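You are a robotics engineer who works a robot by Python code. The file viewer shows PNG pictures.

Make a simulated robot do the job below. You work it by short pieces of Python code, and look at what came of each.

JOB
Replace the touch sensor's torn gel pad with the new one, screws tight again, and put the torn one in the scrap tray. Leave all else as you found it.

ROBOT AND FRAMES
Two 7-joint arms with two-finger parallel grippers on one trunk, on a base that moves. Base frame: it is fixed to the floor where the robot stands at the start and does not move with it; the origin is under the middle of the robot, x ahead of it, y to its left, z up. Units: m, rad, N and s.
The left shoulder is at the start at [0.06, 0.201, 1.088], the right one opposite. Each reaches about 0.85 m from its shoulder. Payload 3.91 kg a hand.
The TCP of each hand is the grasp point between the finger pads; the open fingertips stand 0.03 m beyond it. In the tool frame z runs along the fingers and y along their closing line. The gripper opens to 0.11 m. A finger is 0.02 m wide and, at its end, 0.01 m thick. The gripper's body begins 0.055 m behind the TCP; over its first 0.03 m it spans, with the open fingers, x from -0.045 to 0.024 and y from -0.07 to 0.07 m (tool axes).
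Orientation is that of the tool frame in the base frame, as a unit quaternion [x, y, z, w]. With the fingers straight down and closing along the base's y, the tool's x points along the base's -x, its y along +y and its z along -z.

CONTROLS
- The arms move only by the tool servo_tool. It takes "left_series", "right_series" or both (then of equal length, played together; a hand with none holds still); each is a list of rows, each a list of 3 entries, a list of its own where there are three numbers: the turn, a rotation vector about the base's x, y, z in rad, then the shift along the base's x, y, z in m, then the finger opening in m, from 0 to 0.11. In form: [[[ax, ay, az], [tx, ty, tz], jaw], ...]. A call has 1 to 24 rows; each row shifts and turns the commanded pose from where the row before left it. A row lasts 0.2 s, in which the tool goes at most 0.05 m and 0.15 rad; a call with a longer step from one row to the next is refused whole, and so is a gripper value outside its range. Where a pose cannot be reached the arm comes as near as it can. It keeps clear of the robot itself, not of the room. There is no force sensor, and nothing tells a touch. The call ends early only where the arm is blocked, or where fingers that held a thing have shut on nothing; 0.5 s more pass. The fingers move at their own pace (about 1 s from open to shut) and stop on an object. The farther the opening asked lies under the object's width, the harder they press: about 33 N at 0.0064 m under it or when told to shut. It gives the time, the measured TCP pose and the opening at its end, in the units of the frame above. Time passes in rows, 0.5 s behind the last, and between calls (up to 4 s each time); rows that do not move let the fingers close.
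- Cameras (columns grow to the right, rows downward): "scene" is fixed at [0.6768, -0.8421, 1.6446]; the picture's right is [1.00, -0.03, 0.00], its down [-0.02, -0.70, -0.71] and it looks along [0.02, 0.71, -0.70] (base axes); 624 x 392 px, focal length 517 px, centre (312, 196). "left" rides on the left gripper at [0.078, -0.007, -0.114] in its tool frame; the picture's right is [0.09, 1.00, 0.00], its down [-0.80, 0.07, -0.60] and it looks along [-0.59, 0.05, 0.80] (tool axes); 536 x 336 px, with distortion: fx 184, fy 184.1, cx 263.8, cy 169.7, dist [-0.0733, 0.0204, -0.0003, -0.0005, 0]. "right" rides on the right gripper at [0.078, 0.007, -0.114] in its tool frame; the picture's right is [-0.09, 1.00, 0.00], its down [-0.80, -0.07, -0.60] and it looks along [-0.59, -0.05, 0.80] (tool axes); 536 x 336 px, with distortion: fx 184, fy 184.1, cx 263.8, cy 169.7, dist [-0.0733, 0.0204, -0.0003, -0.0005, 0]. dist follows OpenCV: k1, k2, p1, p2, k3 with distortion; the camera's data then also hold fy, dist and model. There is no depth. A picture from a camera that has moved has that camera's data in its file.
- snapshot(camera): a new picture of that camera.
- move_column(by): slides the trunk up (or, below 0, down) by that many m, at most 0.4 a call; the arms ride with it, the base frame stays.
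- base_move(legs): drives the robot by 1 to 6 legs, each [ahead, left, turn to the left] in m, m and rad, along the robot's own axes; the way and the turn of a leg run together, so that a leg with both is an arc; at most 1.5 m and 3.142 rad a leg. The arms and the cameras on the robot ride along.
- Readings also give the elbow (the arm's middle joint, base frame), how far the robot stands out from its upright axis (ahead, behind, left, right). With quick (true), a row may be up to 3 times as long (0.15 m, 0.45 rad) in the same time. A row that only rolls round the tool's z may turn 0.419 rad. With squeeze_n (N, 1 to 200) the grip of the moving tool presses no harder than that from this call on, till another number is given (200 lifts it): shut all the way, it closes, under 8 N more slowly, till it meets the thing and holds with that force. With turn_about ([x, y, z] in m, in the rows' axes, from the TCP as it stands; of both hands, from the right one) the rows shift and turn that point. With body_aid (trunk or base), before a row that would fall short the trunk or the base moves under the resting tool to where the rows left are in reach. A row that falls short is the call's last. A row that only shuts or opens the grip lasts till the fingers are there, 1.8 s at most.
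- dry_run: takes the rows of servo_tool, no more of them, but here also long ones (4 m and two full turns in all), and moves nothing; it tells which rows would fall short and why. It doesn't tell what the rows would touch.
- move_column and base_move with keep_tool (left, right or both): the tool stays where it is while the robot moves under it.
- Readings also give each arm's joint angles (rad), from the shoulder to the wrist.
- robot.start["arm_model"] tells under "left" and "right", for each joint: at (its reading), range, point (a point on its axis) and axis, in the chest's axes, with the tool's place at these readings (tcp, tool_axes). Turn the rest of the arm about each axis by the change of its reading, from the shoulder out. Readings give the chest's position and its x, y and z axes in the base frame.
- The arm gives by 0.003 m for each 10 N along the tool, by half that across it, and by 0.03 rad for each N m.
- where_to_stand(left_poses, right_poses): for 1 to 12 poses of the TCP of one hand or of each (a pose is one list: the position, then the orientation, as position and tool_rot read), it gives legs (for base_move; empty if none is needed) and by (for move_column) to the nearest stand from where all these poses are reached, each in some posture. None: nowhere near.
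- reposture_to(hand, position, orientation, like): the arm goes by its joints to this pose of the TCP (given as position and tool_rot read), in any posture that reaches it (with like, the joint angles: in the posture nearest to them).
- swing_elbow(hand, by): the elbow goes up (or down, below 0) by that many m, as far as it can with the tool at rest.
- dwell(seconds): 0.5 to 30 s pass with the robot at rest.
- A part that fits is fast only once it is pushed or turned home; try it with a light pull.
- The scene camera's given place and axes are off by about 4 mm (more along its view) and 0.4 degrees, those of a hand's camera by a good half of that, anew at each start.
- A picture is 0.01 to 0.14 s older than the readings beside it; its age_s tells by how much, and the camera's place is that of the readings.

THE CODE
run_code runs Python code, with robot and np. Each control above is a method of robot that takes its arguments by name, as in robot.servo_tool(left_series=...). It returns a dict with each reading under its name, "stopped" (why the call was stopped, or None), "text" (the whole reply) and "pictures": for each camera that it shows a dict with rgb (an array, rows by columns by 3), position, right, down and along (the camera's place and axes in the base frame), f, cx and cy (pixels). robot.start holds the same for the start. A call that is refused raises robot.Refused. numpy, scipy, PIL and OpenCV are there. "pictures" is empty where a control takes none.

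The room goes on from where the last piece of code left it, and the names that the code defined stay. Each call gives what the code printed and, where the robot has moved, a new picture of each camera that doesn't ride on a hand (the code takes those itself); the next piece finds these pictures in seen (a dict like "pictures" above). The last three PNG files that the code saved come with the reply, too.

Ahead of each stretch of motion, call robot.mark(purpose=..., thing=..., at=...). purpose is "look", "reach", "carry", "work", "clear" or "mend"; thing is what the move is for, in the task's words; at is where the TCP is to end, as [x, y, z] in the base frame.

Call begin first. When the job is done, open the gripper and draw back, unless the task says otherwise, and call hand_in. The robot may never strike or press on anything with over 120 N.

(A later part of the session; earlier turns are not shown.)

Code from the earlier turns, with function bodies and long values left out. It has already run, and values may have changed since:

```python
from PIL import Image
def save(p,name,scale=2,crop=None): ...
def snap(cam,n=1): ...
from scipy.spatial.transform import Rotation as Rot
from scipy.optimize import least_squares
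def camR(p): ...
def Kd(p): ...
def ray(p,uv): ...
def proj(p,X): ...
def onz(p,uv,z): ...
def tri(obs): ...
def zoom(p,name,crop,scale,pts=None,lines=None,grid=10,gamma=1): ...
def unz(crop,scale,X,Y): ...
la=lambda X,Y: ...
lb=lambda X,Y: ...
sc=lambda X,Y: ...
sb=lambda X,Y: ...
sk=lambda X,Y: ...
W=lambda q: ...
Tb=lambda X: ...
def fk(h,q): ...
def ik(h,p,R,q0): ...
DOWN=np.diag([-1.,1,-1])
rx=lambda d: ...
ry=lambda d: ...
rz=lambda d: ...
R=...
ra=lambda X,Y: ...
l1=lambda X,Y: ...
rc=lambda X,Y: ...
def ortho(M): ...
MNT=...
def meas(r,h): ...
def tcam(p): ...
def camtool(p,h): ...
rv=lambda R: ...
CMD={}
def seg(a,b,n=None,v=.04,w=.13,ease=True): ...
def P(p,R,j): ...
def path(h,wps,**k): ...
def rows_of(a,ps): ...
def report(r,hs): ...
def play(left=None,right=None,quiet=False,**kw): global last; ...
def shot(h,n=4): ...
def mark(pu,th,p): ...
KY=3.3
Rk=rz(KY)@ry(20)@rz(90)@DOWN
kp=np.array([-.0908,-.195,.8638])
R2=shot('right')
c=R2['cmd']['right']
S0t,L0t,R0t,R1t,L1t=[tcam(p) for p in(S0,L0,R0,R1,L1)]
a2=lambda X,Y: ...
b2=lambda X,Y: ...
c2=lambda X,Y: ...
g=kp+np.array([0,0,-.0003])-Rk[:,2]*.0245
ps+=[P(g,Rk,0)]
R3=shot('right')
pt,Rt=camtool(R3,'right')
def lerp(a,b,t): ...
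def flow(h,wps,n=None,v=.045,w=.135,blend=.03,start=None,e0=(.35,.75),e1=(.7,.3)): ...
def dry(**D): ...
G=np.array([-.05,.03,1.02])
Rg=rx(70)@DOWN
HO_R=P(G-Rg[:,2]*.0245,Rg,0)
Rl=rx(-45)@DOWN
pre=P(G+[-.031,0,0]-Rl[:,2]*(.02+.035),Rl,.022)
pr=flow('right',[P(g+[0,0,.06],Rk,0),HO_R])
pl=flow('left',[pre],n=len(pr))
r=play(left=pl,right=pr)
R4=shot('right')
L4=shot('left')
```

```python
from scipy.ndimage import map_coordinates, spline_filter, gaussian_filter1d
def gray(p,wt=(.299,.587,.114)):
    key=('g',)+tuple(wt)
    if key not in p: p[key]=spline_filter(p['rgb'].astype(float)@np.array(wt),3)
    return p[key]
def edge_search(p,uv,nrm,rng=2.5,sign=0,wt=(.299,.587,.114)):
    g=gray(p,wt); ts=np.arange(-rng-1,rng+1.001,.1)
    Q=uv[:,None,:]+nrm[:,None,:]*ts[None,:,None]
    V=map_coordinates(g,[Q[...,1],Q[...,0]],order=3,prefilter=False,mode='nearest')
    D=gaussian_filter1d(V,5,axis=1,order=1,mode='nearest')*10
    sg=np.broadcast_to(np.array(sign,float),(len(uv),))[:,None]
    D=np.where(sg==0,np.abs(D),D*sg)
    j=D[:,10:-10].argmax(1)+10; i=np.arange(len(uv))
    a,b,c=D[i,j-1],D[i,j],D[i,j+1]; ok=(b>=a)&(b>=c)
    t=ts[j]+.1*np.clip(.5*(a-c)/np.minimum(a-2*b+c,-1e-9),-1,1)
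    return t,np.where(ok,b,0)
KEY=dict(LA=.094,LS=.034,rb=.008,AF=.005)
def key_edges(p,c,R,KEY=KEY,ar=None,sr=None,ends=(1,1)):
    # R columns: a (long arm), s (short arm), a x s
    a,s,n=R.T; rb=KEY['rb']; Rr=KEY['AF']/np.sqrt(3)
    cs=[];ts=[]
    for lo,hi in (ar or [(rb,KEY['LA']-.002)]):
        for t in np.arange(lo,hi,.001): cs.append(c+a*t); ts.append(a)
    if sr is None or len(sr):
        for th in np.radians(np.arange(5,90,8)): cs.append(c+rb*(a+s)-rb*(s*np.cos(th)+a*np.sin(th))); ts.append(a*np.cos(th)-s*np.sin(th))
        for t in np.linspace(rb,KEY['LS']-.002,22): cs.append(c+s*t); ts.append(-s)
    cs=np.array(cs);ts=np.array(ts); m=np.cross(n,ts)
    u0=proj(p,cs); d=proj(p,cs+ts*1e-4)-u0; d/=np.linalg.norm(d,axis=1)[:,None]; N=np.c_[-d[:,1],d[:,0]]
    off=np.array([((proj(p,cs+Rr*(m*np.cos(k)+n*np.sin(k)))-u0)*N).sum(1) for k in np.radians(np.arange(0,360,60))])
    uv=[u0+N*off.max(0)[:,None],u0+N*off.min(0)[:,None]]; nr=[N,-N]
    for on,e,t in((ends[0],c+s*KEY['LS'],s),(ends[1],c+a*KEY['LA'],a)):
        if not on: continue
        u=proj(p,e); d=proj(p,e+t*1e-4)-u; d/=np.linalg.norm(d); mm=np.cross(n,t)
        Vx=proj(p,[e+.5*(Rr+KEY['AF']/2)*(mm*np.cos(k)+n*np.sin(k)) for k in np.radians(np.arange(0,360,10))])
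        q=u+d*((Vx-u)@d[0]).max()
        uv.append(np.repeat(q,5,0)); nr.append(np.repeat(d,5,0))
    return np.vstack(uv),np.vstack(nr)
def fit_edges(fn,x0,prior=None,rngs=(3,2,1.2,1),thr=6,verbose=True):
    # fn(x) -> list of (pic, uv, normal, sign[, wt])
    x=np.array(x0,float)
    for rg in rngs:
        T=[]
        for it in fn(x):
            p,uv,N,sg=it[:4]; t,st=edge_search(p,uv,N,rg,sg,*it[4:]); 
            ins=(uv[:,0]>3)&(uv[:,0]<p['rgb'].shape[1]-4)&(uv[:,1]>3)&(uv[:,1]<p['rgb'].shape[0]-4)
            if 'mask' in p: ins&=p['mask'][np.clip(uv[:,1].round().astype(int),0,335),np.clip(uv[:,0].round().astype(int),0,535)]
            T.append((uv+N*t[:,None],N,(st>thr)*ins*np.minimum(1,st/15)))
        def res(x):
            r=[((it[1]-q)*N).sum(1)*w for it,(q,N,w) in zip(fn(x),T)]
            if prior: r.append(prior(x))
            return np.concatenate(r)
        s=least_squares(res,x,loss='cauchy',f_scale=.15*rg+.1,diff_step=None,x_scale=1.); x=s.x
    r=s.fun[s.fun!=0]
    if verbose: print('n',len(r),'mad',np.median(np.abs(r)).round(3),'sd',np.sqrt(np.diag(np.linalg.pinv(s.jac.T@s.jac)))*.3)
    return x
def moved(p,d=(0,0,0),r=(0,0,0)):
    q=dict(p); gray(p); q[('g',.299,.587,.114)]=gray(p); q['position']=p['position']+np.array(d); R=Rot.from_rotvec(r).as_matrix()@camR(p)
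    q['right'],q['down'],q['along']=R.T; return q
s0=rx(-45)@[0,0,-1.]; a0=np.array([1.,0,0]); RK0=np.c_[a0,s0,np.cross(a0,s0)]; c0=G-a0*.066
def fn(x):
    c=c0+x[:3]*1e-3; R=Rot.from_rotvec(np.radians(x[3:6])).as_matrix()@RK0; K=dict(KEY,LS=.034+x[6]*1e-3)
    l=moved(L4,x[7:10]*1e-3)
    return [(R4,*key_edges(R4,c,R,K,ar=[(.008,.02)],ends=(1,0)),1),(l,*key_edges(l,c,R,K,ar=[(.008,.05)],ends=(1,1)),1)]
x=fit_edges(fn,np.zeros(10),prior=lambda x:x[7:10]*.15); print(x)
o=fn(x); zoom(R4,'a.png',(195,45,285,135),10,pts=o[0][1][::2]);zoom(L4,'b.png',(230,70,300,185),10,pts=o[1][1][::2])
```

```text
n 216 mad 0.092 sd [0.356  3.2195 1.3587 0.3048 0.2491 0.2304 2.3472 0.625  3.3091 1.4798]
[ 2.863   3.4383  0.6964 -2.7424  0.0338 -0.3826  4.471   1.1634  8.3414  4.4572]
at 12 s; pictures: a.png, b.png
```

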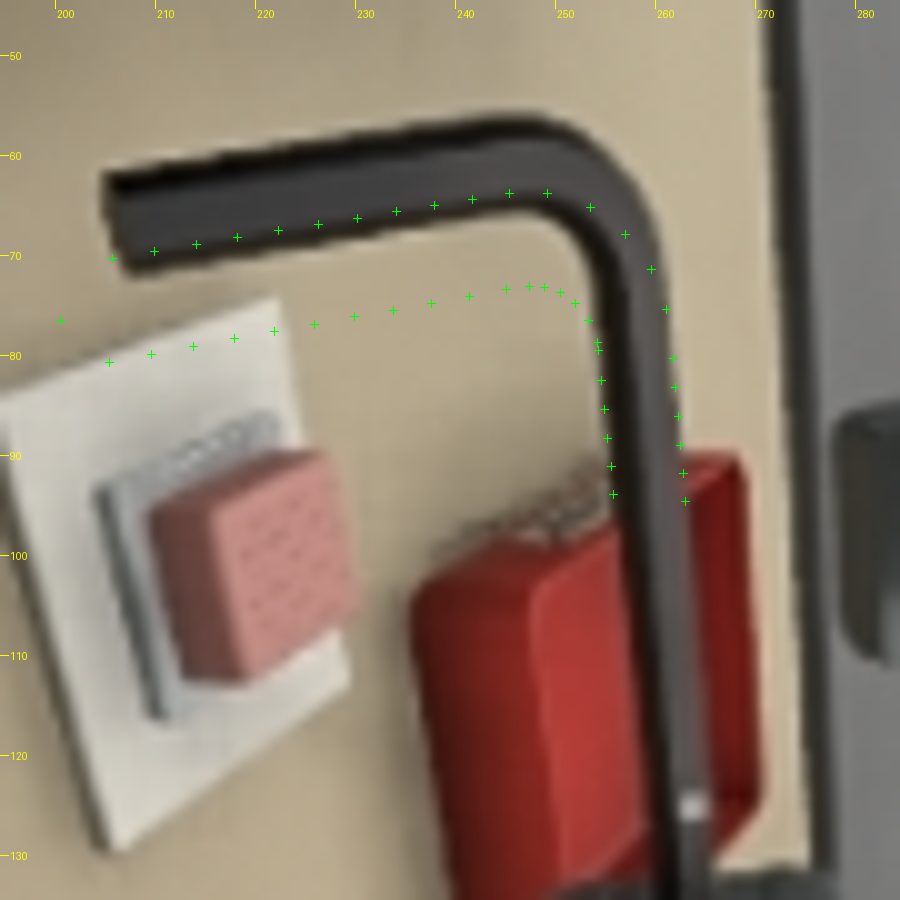

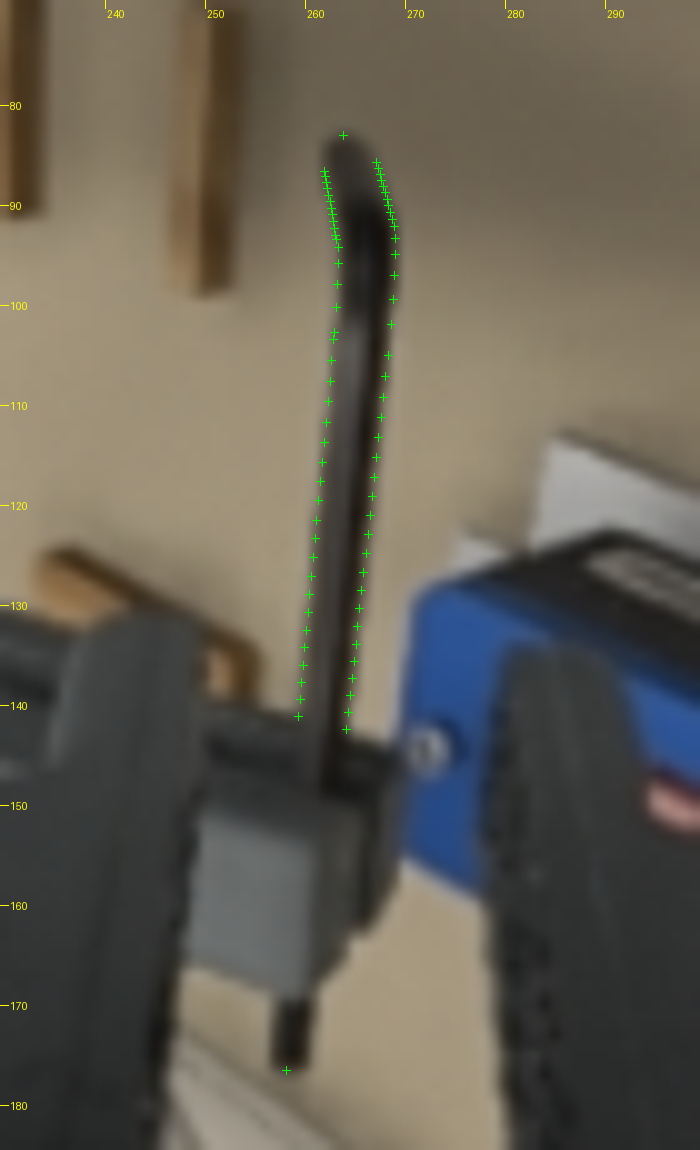

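```python
x0=np.zeros(10);x0[0]=-2;x0[3]=-3;x0[7]=-1.5
x=fit_edges(fn,x0,prior=lambda x:np.r_[x[7:10]*.3,x[6]*.5],rngs=(3,2,1.5,1.2,1)); print(x)
o=fn(x); zoom(R4,'a.png',(195,45,285,135),8,pts=o[0][1][::2]);zoom(L4,'b.png',(230,70,300,185),8,pts=o[1][1][::2])
print(camtool(R4,'right')[0]-CMD['right'][0],camtool(L4,'left')[0]-CMD['left'][0])
```

```text
n 250 mad 0.089 sd [0.1239 1.0229 0.444  0.2922 0.1843 0.1781 2.1919 0.5145 1.218  0.6783]
[-2.042   0.6366  1.8383 -2.8633 -0.0193 -0.3313  3.7421 -3.5521  5.4632  5.5093]
[-0.0017 -0.      0.0012] [ 0.0008 -0.0003 -0.0003]
at 12 s; pictures: a.png, b.png
```

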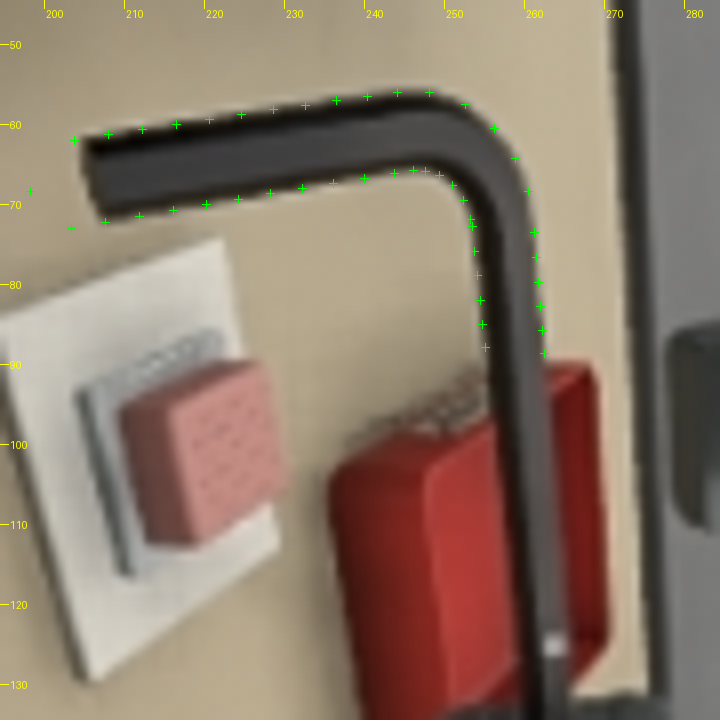

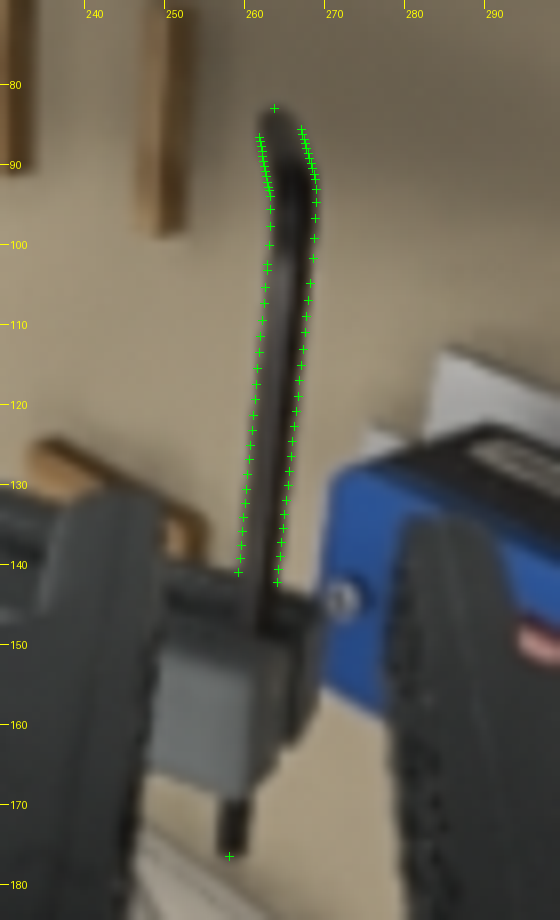

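```python
def kb(p,c,R,K,b,**k):
    uv,N=key_edges(p,c,R,K,**k); return (p,uv+N*b,N,1)
ar0=rz(KY)@[0,1,0.]; sr0=rz(KY)@[1,0,0.]; RKr=np.c_[ar0,sr0,np.cross(ar0,sr0)]; cr=np.array([-.088,-.2612,.8635])
def fn2(x):
    K=dict(KEY,LS=.0335+x[3]*1e-3,LA=.094+x[4]*1e-3,rb=.008+x[5]*1e-3)
    return [kb(R2,cr+[x[0]*1e-3,x[1]*1e-3,0],rz(x[2])@RKr,K,x[6])]
x2=fit_edges(fn2,np.zeros(7));print(x2)
KEY.update(LS=.0335+x2[3]*1e-3,LA=.094+x2[4]*1e-3,rb=.008+x2[5]*1e-3)
def fn(x):
    c=c0+x[:3]*1e-3; R=Rot.from_rotvec(np.radians(x[3:6])).as_matrix()@RK0
    l=moved(L4,x[7:10]*1e-3)
    return [kb(R4,c,R,KEY,x[6],ar=[(.008,.02)],ends=(1,0)),kb(l,c,R,KEY,x[10],ar=[(.008,.05)],ends=(1,1))]
x0=np.zeros(11);x0[0]=-2;x0[3]=-3;x0[7]=-1.5
x=fit_edges(fn,x0,prior=lambda x:x[7:10]*.2,rngs=(3,2,1.5,1.2,1)); print(x)
o=fn(x); zoom(R4,'a.png',(195,45,285,135),8,pts=o[0][1][::2]);zoom(L4,'b.png',(230,70,300,185),8,pts=o[1][1][::2])
c=c0+x[:3]*1e-3; R=Rot.from_rotvec(np.radians(x[3:6])).as_matrix()@RK0
for p,h in((R4,'right'),(moved(L4,x[7:10]*1e-3),'left')):
    pt,Rt=camtool(p,h); print(h,(c-pt)@Rt,(Rt.T@R).T[:2])
```

```text
Traceback (most recent call last):
  File "code17", line 8, in <module>
    x2=fit_edges(fn2,np.zeros(7));print(x2)
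  File "code15", line 53, in fit_edges
    s=least_squares(res,x,loss='cauchy',f_scale=.15*rg+.1,diff_step=None,x_scale=1.); x=s.x
  File "code15", line 50, in res
    r=[((it[1]-q)*N).sum(1)*w for it,(q,N,w) in zip(fn(x),T)]
         ~~~~~^~
ValueError: operands could not be broadcast together with shapes (246,2) (244,2)
at 12 s; pictures: none, as the robot has not moved
```

```python
def fn2(x):
    K=dict(KEY,LS=.0335+x[3]*1e-3,LA=.094+x[4]*1e-3,rb=.008+x[5]*1e-3)
    return [kb(R2,cr+[x[0]*1e-3,x[1]*1e-3,0],rz(x[2])@RKr,K,x[6],ar=[(.01,.09)])]
x2=fit_edges(fn2,np.zeros(7));print(x2)
KEY.update(LS=.0335+x2[3]*1e-3,LA=.094+x2[4]*1e-3,rb=.008+x2[5]*1e-3)
def fn(x):
    c=c0+x[:3]*1e-3; R=Rot.from_rotvec(np.radians(x[3:6])).as_matrix()@RK0
    l=moved(L4,x[7:10]*1e-3)
    return [kb(R4,c,R,KEY,x[6],ar=[(.008,.02)],ends=(1,0)),kb(l,c,R,KEY,x[10],ar=[(.008,.05)],ends=(1,1))]
x0=np.zeros(11);x0[0]=-2;x0[3]=-3;x0[7]=-1.5
x=fit_edges(fn,x0,prior=lambda x:x[7:10]*.2,rngs=(3,2,1.5,1.2,1)); print(x)
o=fn(x); zoom(R4,'a.png',(195,45,285,135),6,pts=o[0][1][::2])
c=c0+x[:3]*1e-3; R=Rot.from_rotvec(np.radians(x[3:6])).as_matrix()@RK0
for p,h in((R4,'right'),(moved(L4,x[7:10]*1e-3),'left')):
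    pt,Rt=camtool(p,h); print(h,(c-pt)@Rt,(Rt.T@R).T[:2])
```

```text
n 235 mad 0.077 sd [0.0639 0.0443 0.0717 0.1207 0.1809 0.2091 0.0248]
[-0.2763  0.125  -0.526   0.3015  0.243   0.2007 -0.035 ]
n 252 mad 0.086 sd [0.2847 2.7083 1.1479 0.2509 0.1746 0.1882 0.1102 0.3255 2.6768 1.2438 0.0392]
[-2.3929 -2.6622  3.2688 -3.5734 -0.0234 -0.3154 -0.1404 -2.8067  1.2622  5.978  -0.1131]
right [0.0667 0.0011 0.0212] [[-1.     -0.0011 -0.0042]
 [ 0.0029 -0.8801 -0.4748]]
left [ 0.0352 -0.0006  0.0593] [[-1.     -0.0091  0.0007]
 [ 0.0013 -0.0615  0.9981]]
at 12 s; pictures: a.png
```

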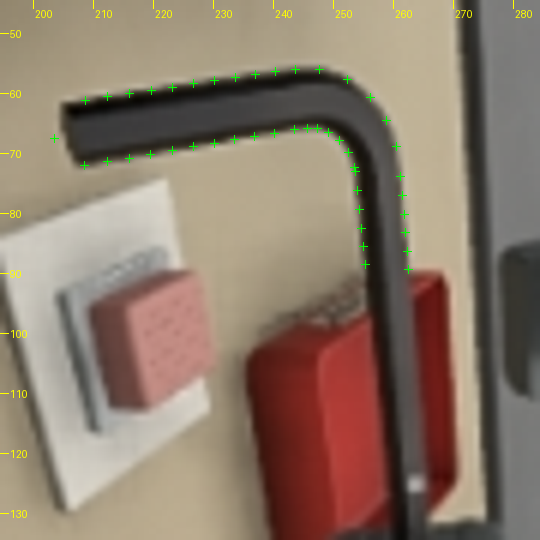

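```python
pt,Rt=camtool(L4,'left'); print(proj(L4,[pt+Rt@[.01,0,.03],pt+Rt@[.01,.011,.03],pt+Rt@[.01,-.011,.03]]))
Rl=rz(-.3)@rx(-49)@DOWN
HO_L=P(G+[-.031,0,0]-Rl[:,2]*.020,Rl,.014)
mark('reach','hex key',HO_L[0])
r=play(left=path('left',[HO_L],n=4))
R5=shot('right');L5=shot('left')
zoom(R5,'a.png',(180,40,340,190),6,gamma=.7);zoom(L5,'b.png',(210,60,320,200),7,gamma=.7)
```

```text
[[264.96   133.4159]
 [277.7616 134.4701]
 [252.0627 132.3792]]
left t 13.5 cmd [-0.0809  0.0451  1.0331] err mm [-0.3 -0.7 -0.4] mrad [-2. -2.  3.] open 0.0135 q [ 0.02  0.51  0.43  2.05  0.58  0.52 -0.16]
at 13 s; pictures: scene, a.png, b.png
```

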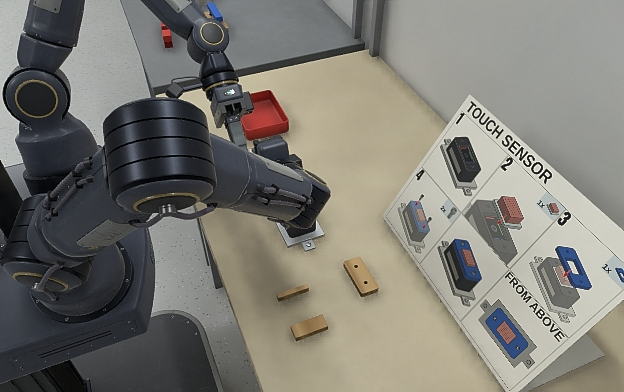

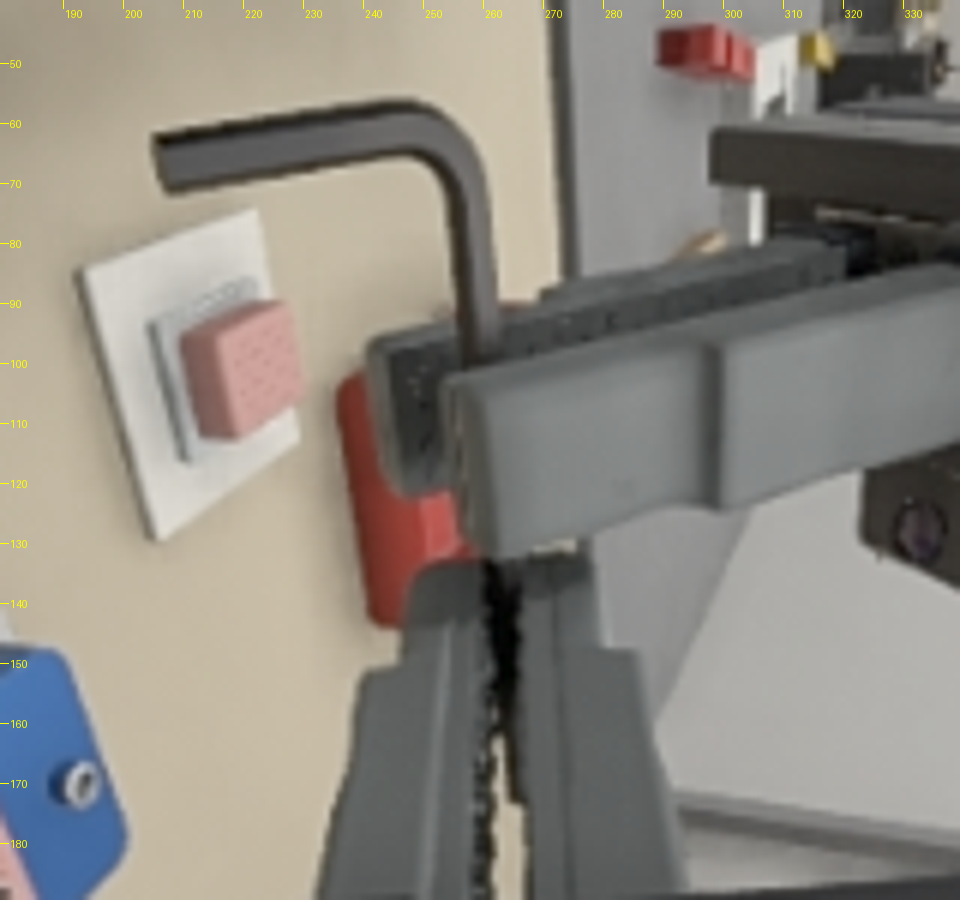

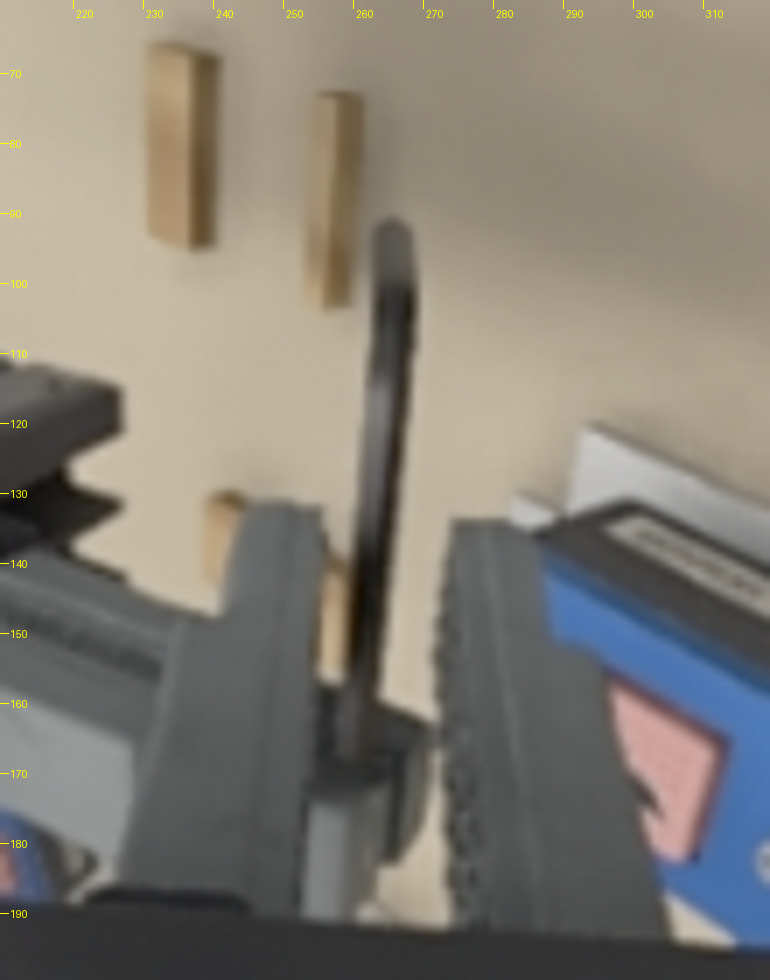

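```python
HO_L=P(HO_L[0]-Rl[:,1]*.0014,Rl,0)
r=play(left=[P(HO_L[0],Rl,0),HO_L,HO_L])
mark('clear','hex key',HO_R[0])
r=play(right=[P(HO_R[0],Rg,.018)]); print(r['left_opening'])
R6=shot('right',8);L6=shot('left',8)
zoom(R6,'a.png',(180,40,340,190),6,gamma=.7);zoom(L6,'b.png',(210,60,320,200),7,gamma=.7)
```

```text
left t 14.1 cmd [-0.0809  0.0442  1.0342] err mm [-0.6 -0.4  0.5] mrad [-1. -1.  2.] open 0.0039 q [ 0.01  0.51  0.43  2.05  0.58  0.52 -0.16] 
right t 15.2 cmd [-0.05    0.007   1.0284] err mm [-2.7 -0.1  1.8] mrad [-4. -0. -5.] open 0.0182 q [ 0.48  0.56  0.38  2.    0.85  0.96 -0.77] 
0.0038
at 15 s; pictures: scene, a.png, b.png
```

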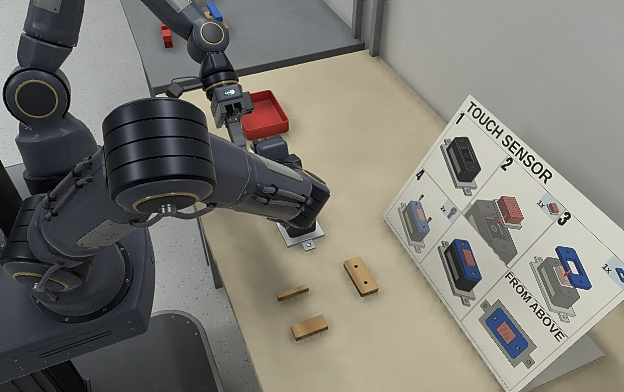

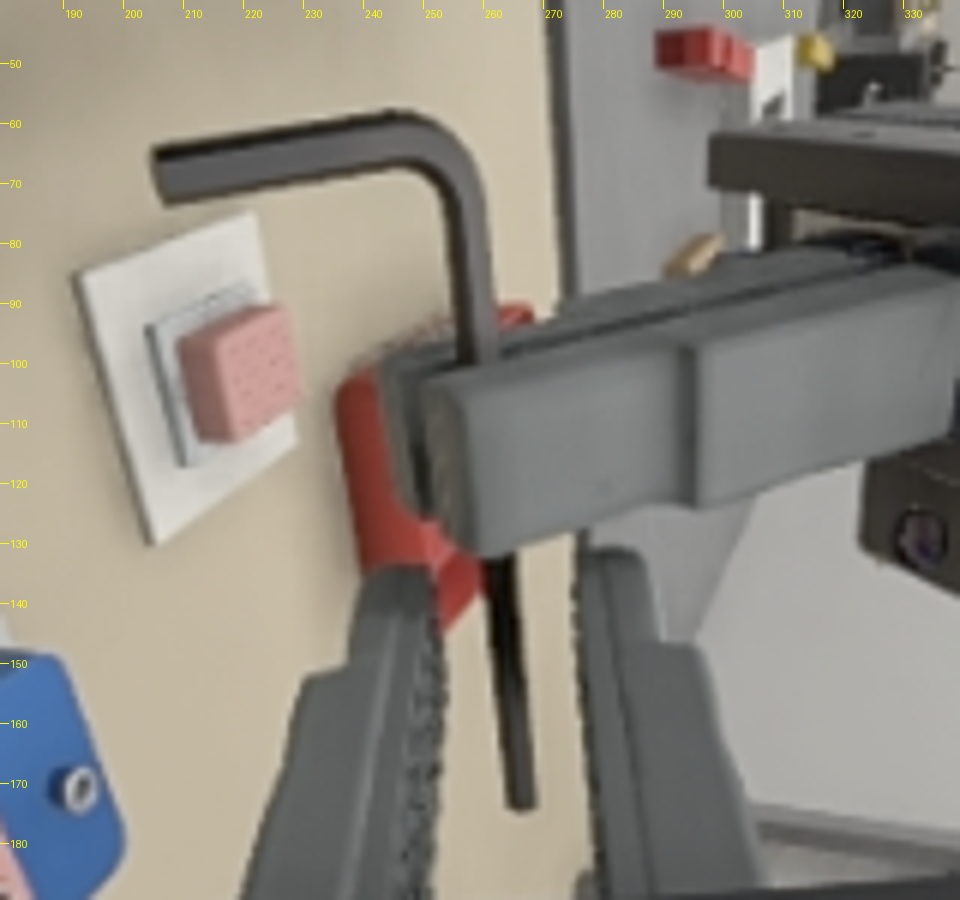

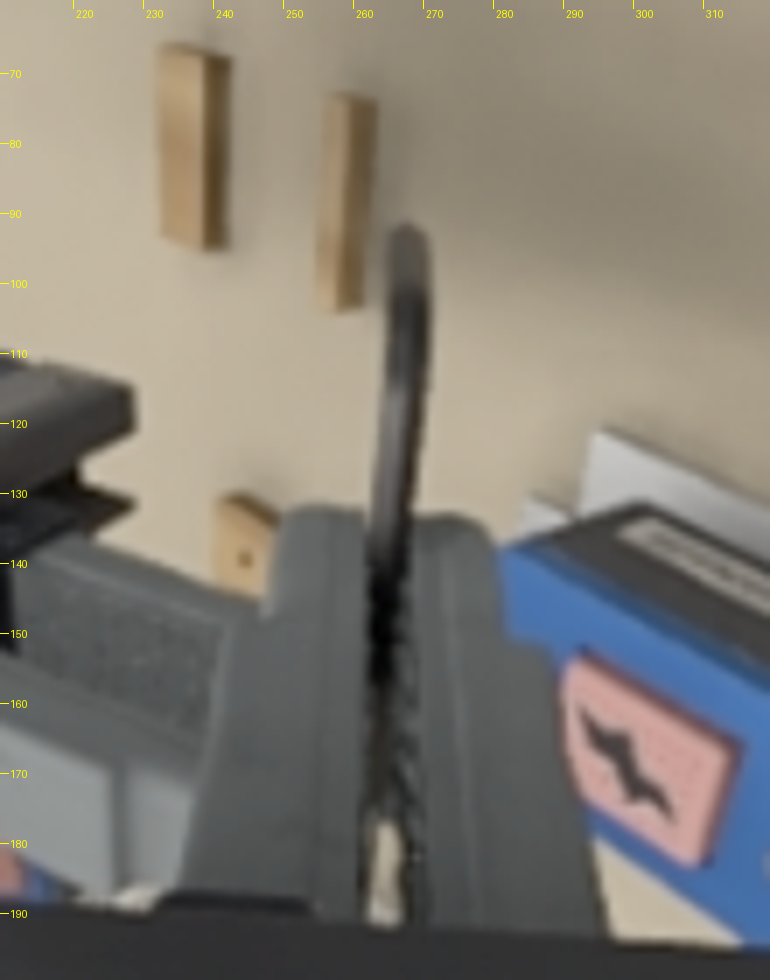

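```python
# choose a waiting pose for the right hand, outside the left hand's sweep, with the screws in view
import itertools
def hand_pts(p,R,j=.02):
    B=[((-.047,.026),(-.075,.075),(-.15,-.055)),((.05,.105),(-.02,.03),(-.155,-.10)),((-.01,.01),(-j/2-.02,j/2+.02),(-.055,.03)),((-.05,.05),(-.05,.05),(-.25,-.15))]
    Q=np.vstack([np.array(list(itertools.product(*[np.linspace(a,b,4) for a,b in bx]))) for bx in B])
    return p+Q@R.T
def camof(h,p,R,base):
    q={k:base[k] for k in('f','fy','cx','cy','dist')}; q['position']=p+R@MNT[h][0]; q['right'],q['down'],q['along']=(R@MNT[h][1]).T; return q
rng=np.random.default_rng(0); best=[]
for i in range(40000):
    p=np.array([rng.uniform(-.1,.08),rng.uniform(-.26,-.1),rng.uniform(.915,1.0)]); e=(rng.uniform(-60,30),rng.uniform(0,50))
    R=rx(e[1])@rz(e[0])@DOWN; Q=hand_pts(p,R)
    if Q[:,2].min()<.885 or np.hypot(Q[:,0],Q[:,1]+.043).min()<.13: continue
    c=camof('right',p,R,R6); X=np.array([[0,-.043,.916],[0,.043,.916],[0,-.043,.917],[.001,-.043,.916],[0,.043,.95],[0,-.043,.95]])
    if (((X-c['position'])@c['along'])<.05).any(): continue
    u=proj(c,X)
    if u[:,0].max()>525 or u[:,1].max()>170 or u[:,1].min()<15 or u[:,0].min()<320: continue
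    best.append((min(np.linalg.norm(u[2]-u[0]),np.linalg.norm(u[3]-u[0])),p,e,u[:2].ravel()))
best.sort(key=lambda b:-b[0])
for b in best[:8]: print(round(b[0],2),b[1],np.round(b[2]),b[3].round())
```

```text
1.14 [ 0.0749 -0.2513  0.9307] [ 1. 28.] [430.  30. 470.  25.]
1.12 [ 0.0732 -0.2131  0.9293] [ 2. 27.] [414.  40. 459.  37.]
1.08 [ 0.0668 -0.2276  0.9293] [ 2. 28.] [418.  46. 460.  41.]
1.06 [ 0.0737 -0.2206  0.9313] [16. 19.] [439.  87. 478.  97.]
1.05 [ 0.0798 -0.2394  0.9286] [10. 27.] [430.  57. 463.  62.]
1.03 [ 0.0675 -0.2268  0.9296] [24. 12.] [448. 130. 484. 146.]
1.03 [ 0.0654 -0.2323  0.9414] [-0. 26.] [412.  40. 457.  34.]
1.02 [ 0.0564 -0.2085  0.9352] [-6. 30.] [388.  37. 435.  24.]
at 15 s; pictures: none, as the robot has not moved
```

```python
TIP=np.array([.035,0,.055])
def keypose(t,yaw):
    R=rz(yaw)@DOWN; return P(np.array(t)-R@TIP,R,0)
WAIT_R=P((.03,-.22,.945),rx(25)@DOWN,.018)
SA=np.array([.0005,-.0435,.916]); SB=np.array([.0005,.0422,.916])
pr=flow('right',[P(CMD['right'][0]-Rg[:,2]*.04,Rg,.018),WAIT_R])
pl=[CMD['left']]*3+flow('left',[keypose(SA+[0,0,.028],-60)])
from scipy.spatial import cKDTree
def clearance(pl,pr):
    n=max(len(pl),len(pr)); out=[]
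    for i in range(n):
        A=hand_pts(*pl[min(i,len(pl)-1)]);B=hand_pts(*pr[min(i,len(pr)-1)]); out.append([cKDTree(A).query(B)[0].min(),A[:,2].min(),B[:,2].min()])
    return np.array(out).T.round(3)
cl=clearance(pl,pr); print(cl); 
assert dry(left=pl,right=pr+[pr[-1]]*(len(pl)-len(pr)))['every row is in reach'] is not False
mark('carry','hex key',pl[-1][0])
r=play(left=pl,right=pr)
R7=shot('right',8);L7=shot('left',8)
save(R7,'a.png',2.5);zoom(L7,'b.png',(190,20,390,190),6,gamma=.8)
```

```text
[[0.011 0.021 0.047 0.075 0.1   0.123 0.14  0.14  0.127 0.107 0.089 0.072 0.057 0.049 0.045]
 [0.999 0.999 0.999 0.998 0.994 0.99  0.987 0.983 0.98  0.977 0.975 0.973 0.971 0.969 0.969]
 [0.982 0.988 0.982 0.966 0.95  0.934 0.92  0.91  0.906 0.906 0.906 0.906 0.906 0.906 0.906]]
DRY every row is in reach
left t 18.7 cmd [ 0.018  -0.0738  0.999 ] err mm [-2.7 -1.6 -0.3] mrad [-3. -0.  4.] open 0.0038 q [-0.71  1.09  0.06  1.07 -0.33  1.25 -0.16] 
right t 18.7 cmd [ 0.03  -0.22   0.945] err mm [-1.5 -0.5 -0.4] mrad [ 2. -4.  1.] open 0.0182 q [ 0.36  0.61 -0.01  1.54  0.1   1.02 -0.42]
at 19 s; pictures: scene, a.png, b.png
```

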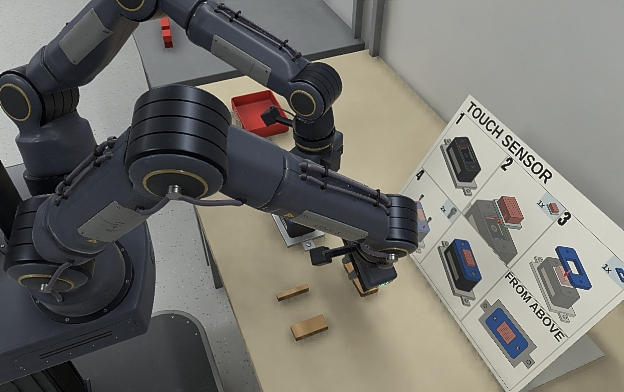

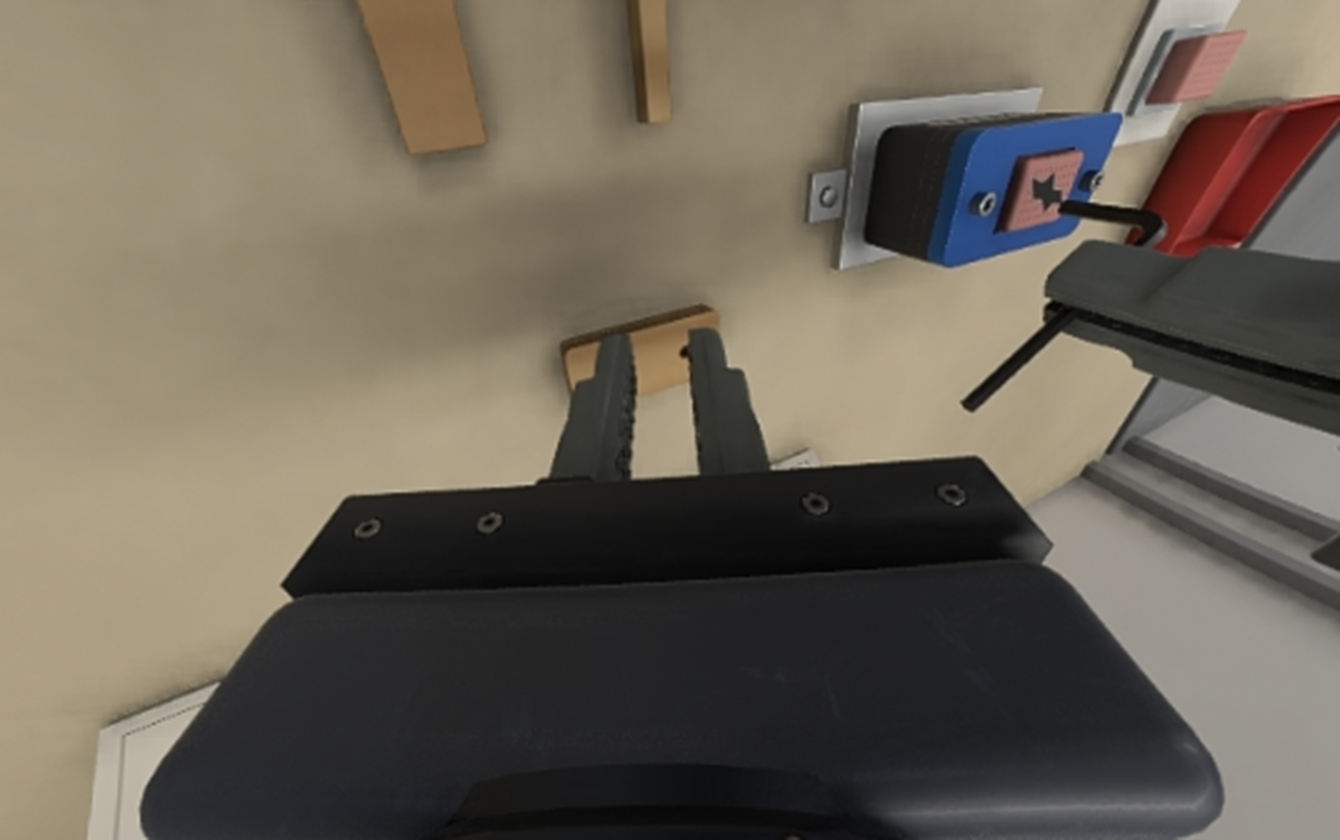

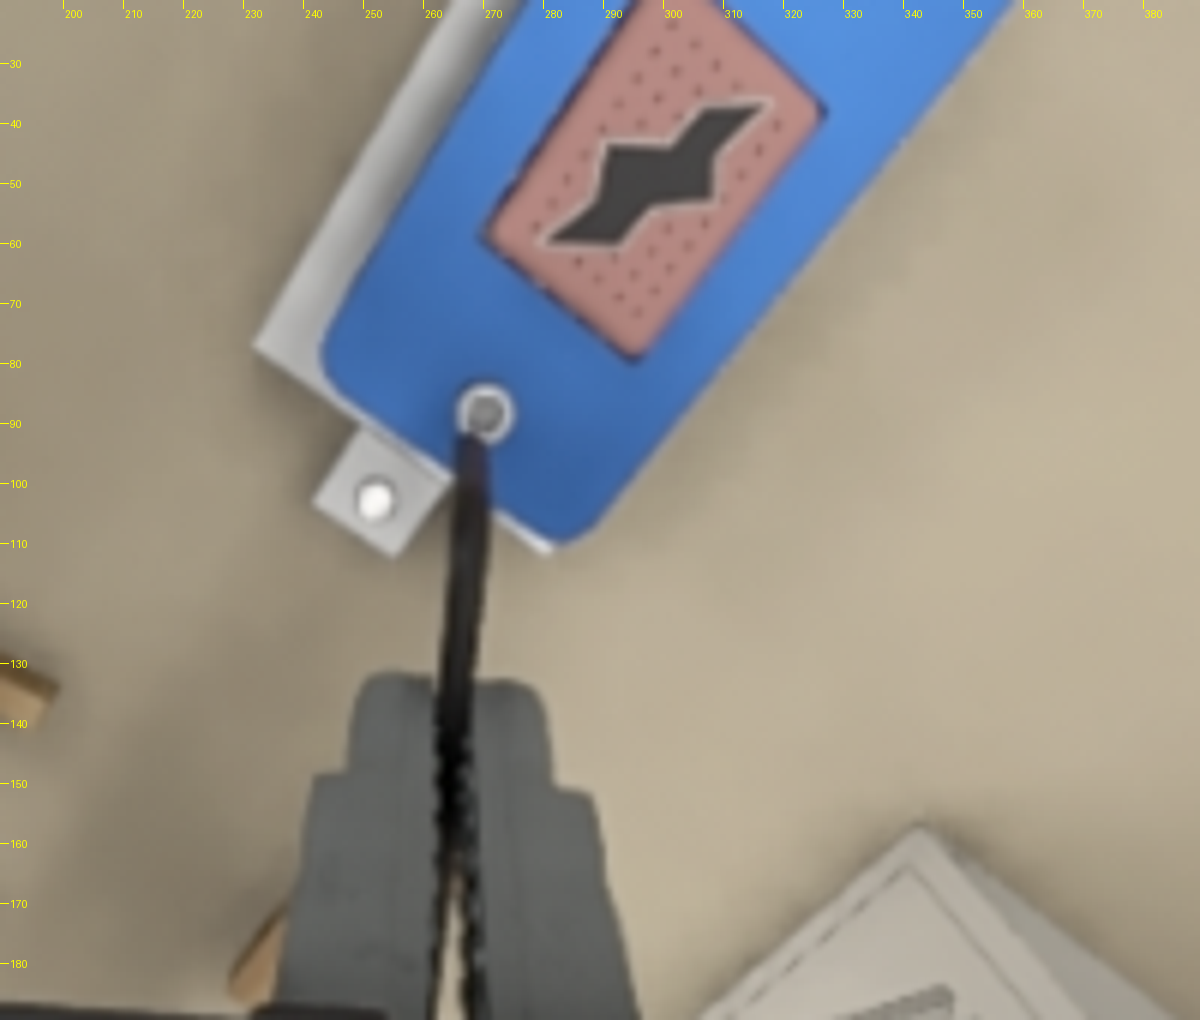

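```python
def rect(p,c,half=.008,n=320,hy=None):
    g=np.linspace(-half,half,n); 
    X=np.stack([c[0]-g[:,None]+0*g[None,:],c[1]-g[None,:]+0*g[:,None],np.full((n,n),c[2])],-1)  # up=+u, left=+v
    uv=proj(p,X.reshape(-1,3))
    return np.stack([map_coordinates(p['rgb'][...,k].astype(float),[uv[:,1],uv[:,0]],order=3,mode='nearest') for k in range(3)],-1).reshape(n,n,3).clip(0,255).astype(np.uint8)
cA=onz(L7,(270.4,88.3),.916); cAr=onz(R7,(394.8,81),.916); print(cA,cAr)
Image.fromarray(np.hstack([rect(L7,cA),rect(R7,cAr),rect(R6,onz(R6,(192.8,170.8),.916))])).save('a.png')
zoom(R7,'b.png',(315,25,475,115),8,gamma=.7)
print(L7['rgb'][82:95,264:277,0])
```

```text
[ 0.0006 -0.0433  0.916 ] [-0.0011 -0.0433  0.916 ]
[[ 42  42  42  44  44  45  45  45  45  44  44  43  43]
 [ 41  42  43  40  39  50  54  55  51  46  45  44  44]
 [ 40  42  41  43  75 109 127 127 111  81  57  46  45]
 [ 41  42  47  90 139 163 182 183 169 141  94  56  45]
 [ 40  44  74 134 151 123 116 117 126 151 135  73  47]
 [ 39  51  99 155 138 112 108 108 108 127 157  94  52]
 [ 39  52 108 153 126 114 116 116 107 103 157 107  57]
 [ 37  51 105 145 109 109 116 114 103 107 160 108  56]
 [ 36  49  98 139  95  94 102  95  93 125 150  90  48]
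 [ 37  43  78 119  97  90  92  86 111 144 122  66  42]
 [ 37  38  42  55  54  82 120 132 145 129  78  45  39]
 [ 39  34  27  28  33  48  80 113 105  76  47  38  38]
 [ 42  36  27  30  35  38  43  61  56  44  39  38  37]]
at 19 s; pictures: a.png, b.png
```

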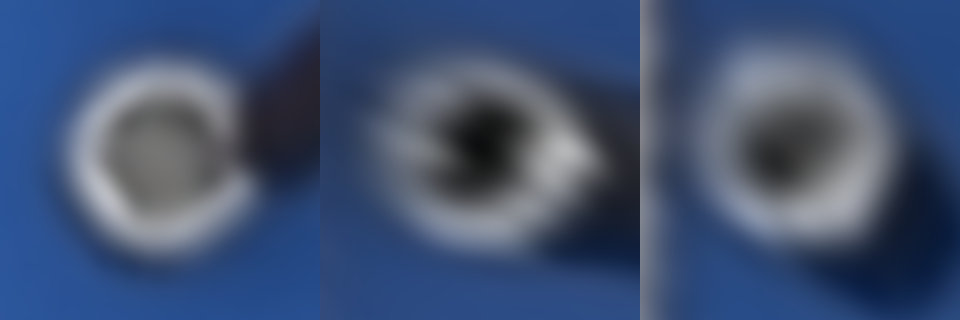

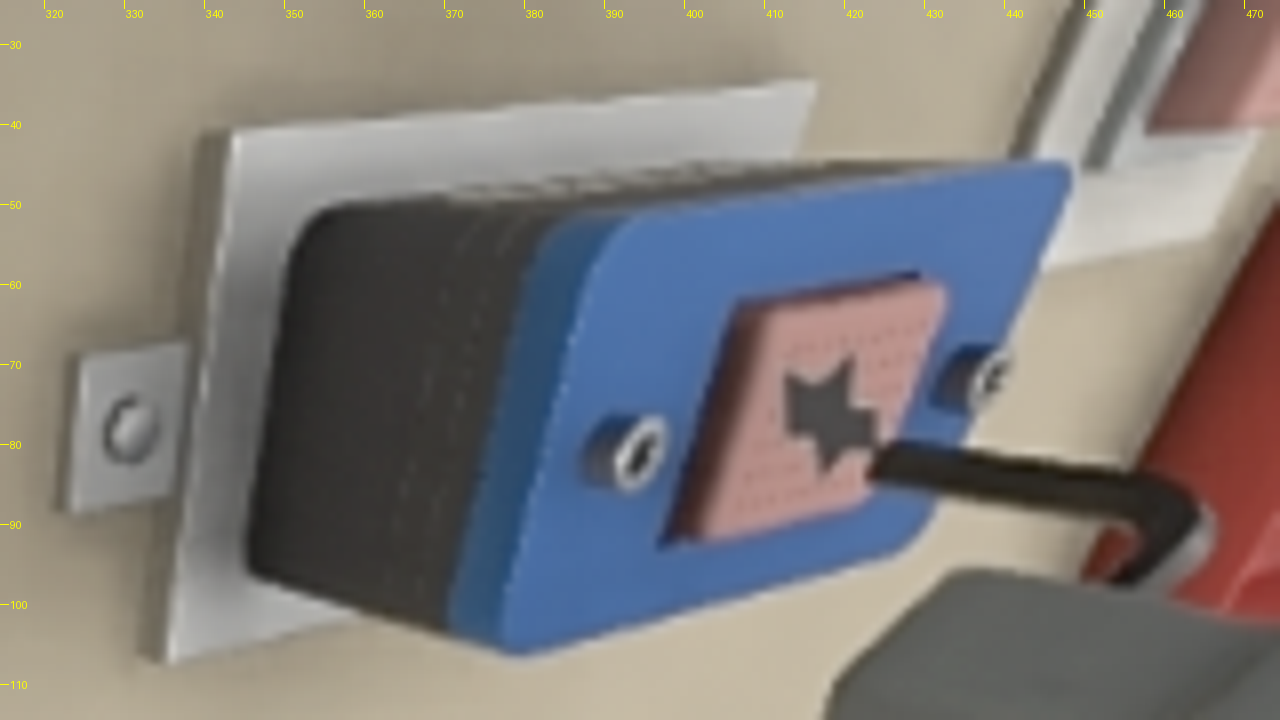

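```python
# prisms, mm/deg: cu,cv,yaw,hu,hv,r,z0,z1
PR={'frame':[.4,-.6,0,30,57,9,902,910],'body':[.4,-.6,0,30,57,9,857,902],'plate':[.4,-.6,0,39,70,0,851,857],
    'gel':[1.2,-.3,0,16,22,1.5,905,914.5],'hA':[.4,-43.5,0,5,5,5,910,916],'hB':[.4,42.3,0,5,5,5,910,916],
    'holder':[60.8,-191.7,0,18,40,4,851,862],'h1':[60.8,-171.7,0,3.5,3.5,3.5,862,862],'h2':[60.8,-211.7,0,3.5,3.5,3.5,862,862],
    'rest2':[-69.7,-254.3,0,30,12.5,0,851,861],'rest1':[-69.3,-175.3,0,30,5,0,851,861],
    'card':[-38,200,0,39,44.5,0,854,857.5],'new':[-37.5,200.5,0,16,22,1.5,861,877]}
def outline(q,n):
    cu,cv,yaw,hu,hv,r,z0,z1=q; Ps=[];Ns=[]
    for k in range(4):
        d=np.array([[1,0],[0,1],[-1,0],[0,-1]][k],float); t=np.array([-d[1],d[0]]); a,b=(hu,hv) if k%2==0 else (hv,hu)
        m=n[k%2]
        if m: s=(np.arange(m)+.5)/m*2-1; Ps.append(d*a+np.outer(s,t)*(b-max(r,1.5))); Ns.append(np.tile(d,(m,1)))
        if n[2]:
            th=(np.arange(n[2])+.5)/n[2]*np.pi/2; e=np.outer(np.cos(th),d)+np.outer(np.sin(th),t); Ps.append(d*(a-r)+t*(b-r)+e*r); Ns.append(e)
    c,s=np.cos(np.radians(yaw)),np.sin(np.radians(yaw)); Rm=np.array([[c,s],[-s,c]])
    Pq=np.vstack(Ps)@Rm+[cu,cv]; N=np.vstack(Ns)@Rm
    return np.c_[Pq,np.full(len(Pq),z1)]*1e-3,np.c_[N,np.zeros(len(N))]
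def nsamp(q): return (int((q[4]-q[5])/1.2),int((q[3]-q[5])/1.2),4 if q[5]>2.5 else 0)
def hitbox(o,X,c,R,lo,hi,m=0):
    a=(o-c)@R; d=(X-o)@R; d=np.where(np.abs(d)<1e-12,1e-12,d)
    t0=(np.array(lo)-m-a)/d; t1=(np.array(hi)+m-a)/d
    tn=np.minimum(t0,t1).max(1); tf=np.maximum(t0,t1).min(1); return (tn<tf)&(tf>0)&(tn<.999)
def hand_occ(p,X):
    occ=np.zeros(len(X),bool); o=p['position']
    for h,(c,R,j) in p.get('cmd',{}).items():
        own=h==p.get('h')
        if own: c,R=camtool(p,h)
        j=max(j,p.get('jaw',{}).get(h,.004))/2; m=.003 if own else .005
        B=[((-.01,j,-.055),(.01,j+.011,.03)),((-.01,-j-.011,-.055),(.01,-j,.03)),((-.01,j,-.055),(.01,j+.017,.003)),((-.01,-j-.017,-.055),(.01,-j,.003)),((-.045,-.072,-.11),(.024,.072,-.055))]
        if not own: B+=[((-.05,-.07,-.3),(.11,.07,-.1))]
        if p.get('key')==h: B+=[((-.06,-.002,.018),(.037,.002,.025)),((.033,-.002,.02),(.037,.002,.055))] if h=='left' else [((-.03,-.003,.02),(.07,.003,.028)),((.063,-.033,.005),(.07,.003,.028))]
        B+=p.get('extra',{}).get(h,[])
        for lo,hi in B: occ|=hitbox(o,X,c,R,lo,hi,m)
    return occ
def find_edges(p,PRm,names,rg,thr=5):
    o=p['position']; items=[]; allp=[]
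    for k,q in PRm.items():
        X,N=outline(q,NS[k]); uv=proj(p,X); T=np.cross([0,0,1.],N)
        d=proj(p,X+T*1e-4)-uv; d/=np.linalg.norm(d,axis=1)[:,None]; n=np.c_[d[:,1],-d[:,0]]
        n*=np.sign(((proj(p,X+N*1e-4)-uv)*n).sum(1))[:,None]
        Xb=X.copy(); Xb[:,2]=q[6]*1e-3; side=((proj(p,Xb)-uv)*n).sum(1)
        cc=(X-o)@camR(p); H,Wd=p['rgb'].shape[:2]
        ok=(cc[:,2]>.02)&(np.abs(cc[:,0])<1.8*cc[:,2])&(uv[:,0]>4)&(uv[:,0]<Wd-5)&(uv[:,1]>4)&(uv[:,1]<H-5)&~hand_occ(p,X)
        for k2,q2 in PRm.items():
            if k2!=k and q2[7]>q[7]+.5: ok&=~hitbox(o,X,np.array([q2[0],q2[1],0])*1e-3,rz(q2[2]),np.array([-q2[3]-2,-q2[4]-2,q2[6]])*1e-3,np.array([q2[3]+2,q2[4]+2,q2[7]+1])*1e-3)
        ok&=(side<.15)|(side>2.6)
        if k in names and ok.any():
            i=np.where(ok)[0]; t,st=edge_search(p,uv[i],n[i],rg if k[0]!='h' or k=='holder' else min(rg,1.0),{'h1':1,'h2':1,'hA':-1,'hB':-1}.get(k,0))
            g=st>thr; items.append((k,i[g],(uv[i]+n[i]*t[:,None])[g],n[i][g],np.minimum(1,st[g]/20)))
    return items
NS={k:nsamp(q) for k,q in PR.items()}
def overlay(p,PRm,name,crop,scale,**k):
    return zoom(p,name,crop,scale,lines=[np.vstack([u,u[:1]]) for u in [proj(p,outline(q,(8,8,6))[0]) for q in PRm.values()]],**k)
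for p,h in((L0t,'left'),(R0t,'right'),(L1t,'left'),(R1t,'right')):
    p['h']=h; p['cmd']={h:P(*camtool(p,h),.11)}; p['meas']={h:meas(robot.start if p is L0t or p is R0t else {'left_position':[0.5828,0.1408,1.1144],'left_tool_rot':[-0.19,0.982,0.0,-0.001],'right_position':[0.6311,-0.3108,1.0375],'right_tool_rot':[-0.19,0.982,0.0,-0.001]},h)}
for p in(R3,R4,L4,R5,L5):p['key']='right'
for p in(R6,L6,R7,L7):p['key']='left'
overlay(R7,PR,'a.png',(130,0,536,170),3);overlay(L7,PR,'b.png',(0,0,400,200),3);overlay(L6,PR,'c.png',(200,40,536,200),3)
```

```text
at 19 s; pictures: a.png, b.png, c.png
```

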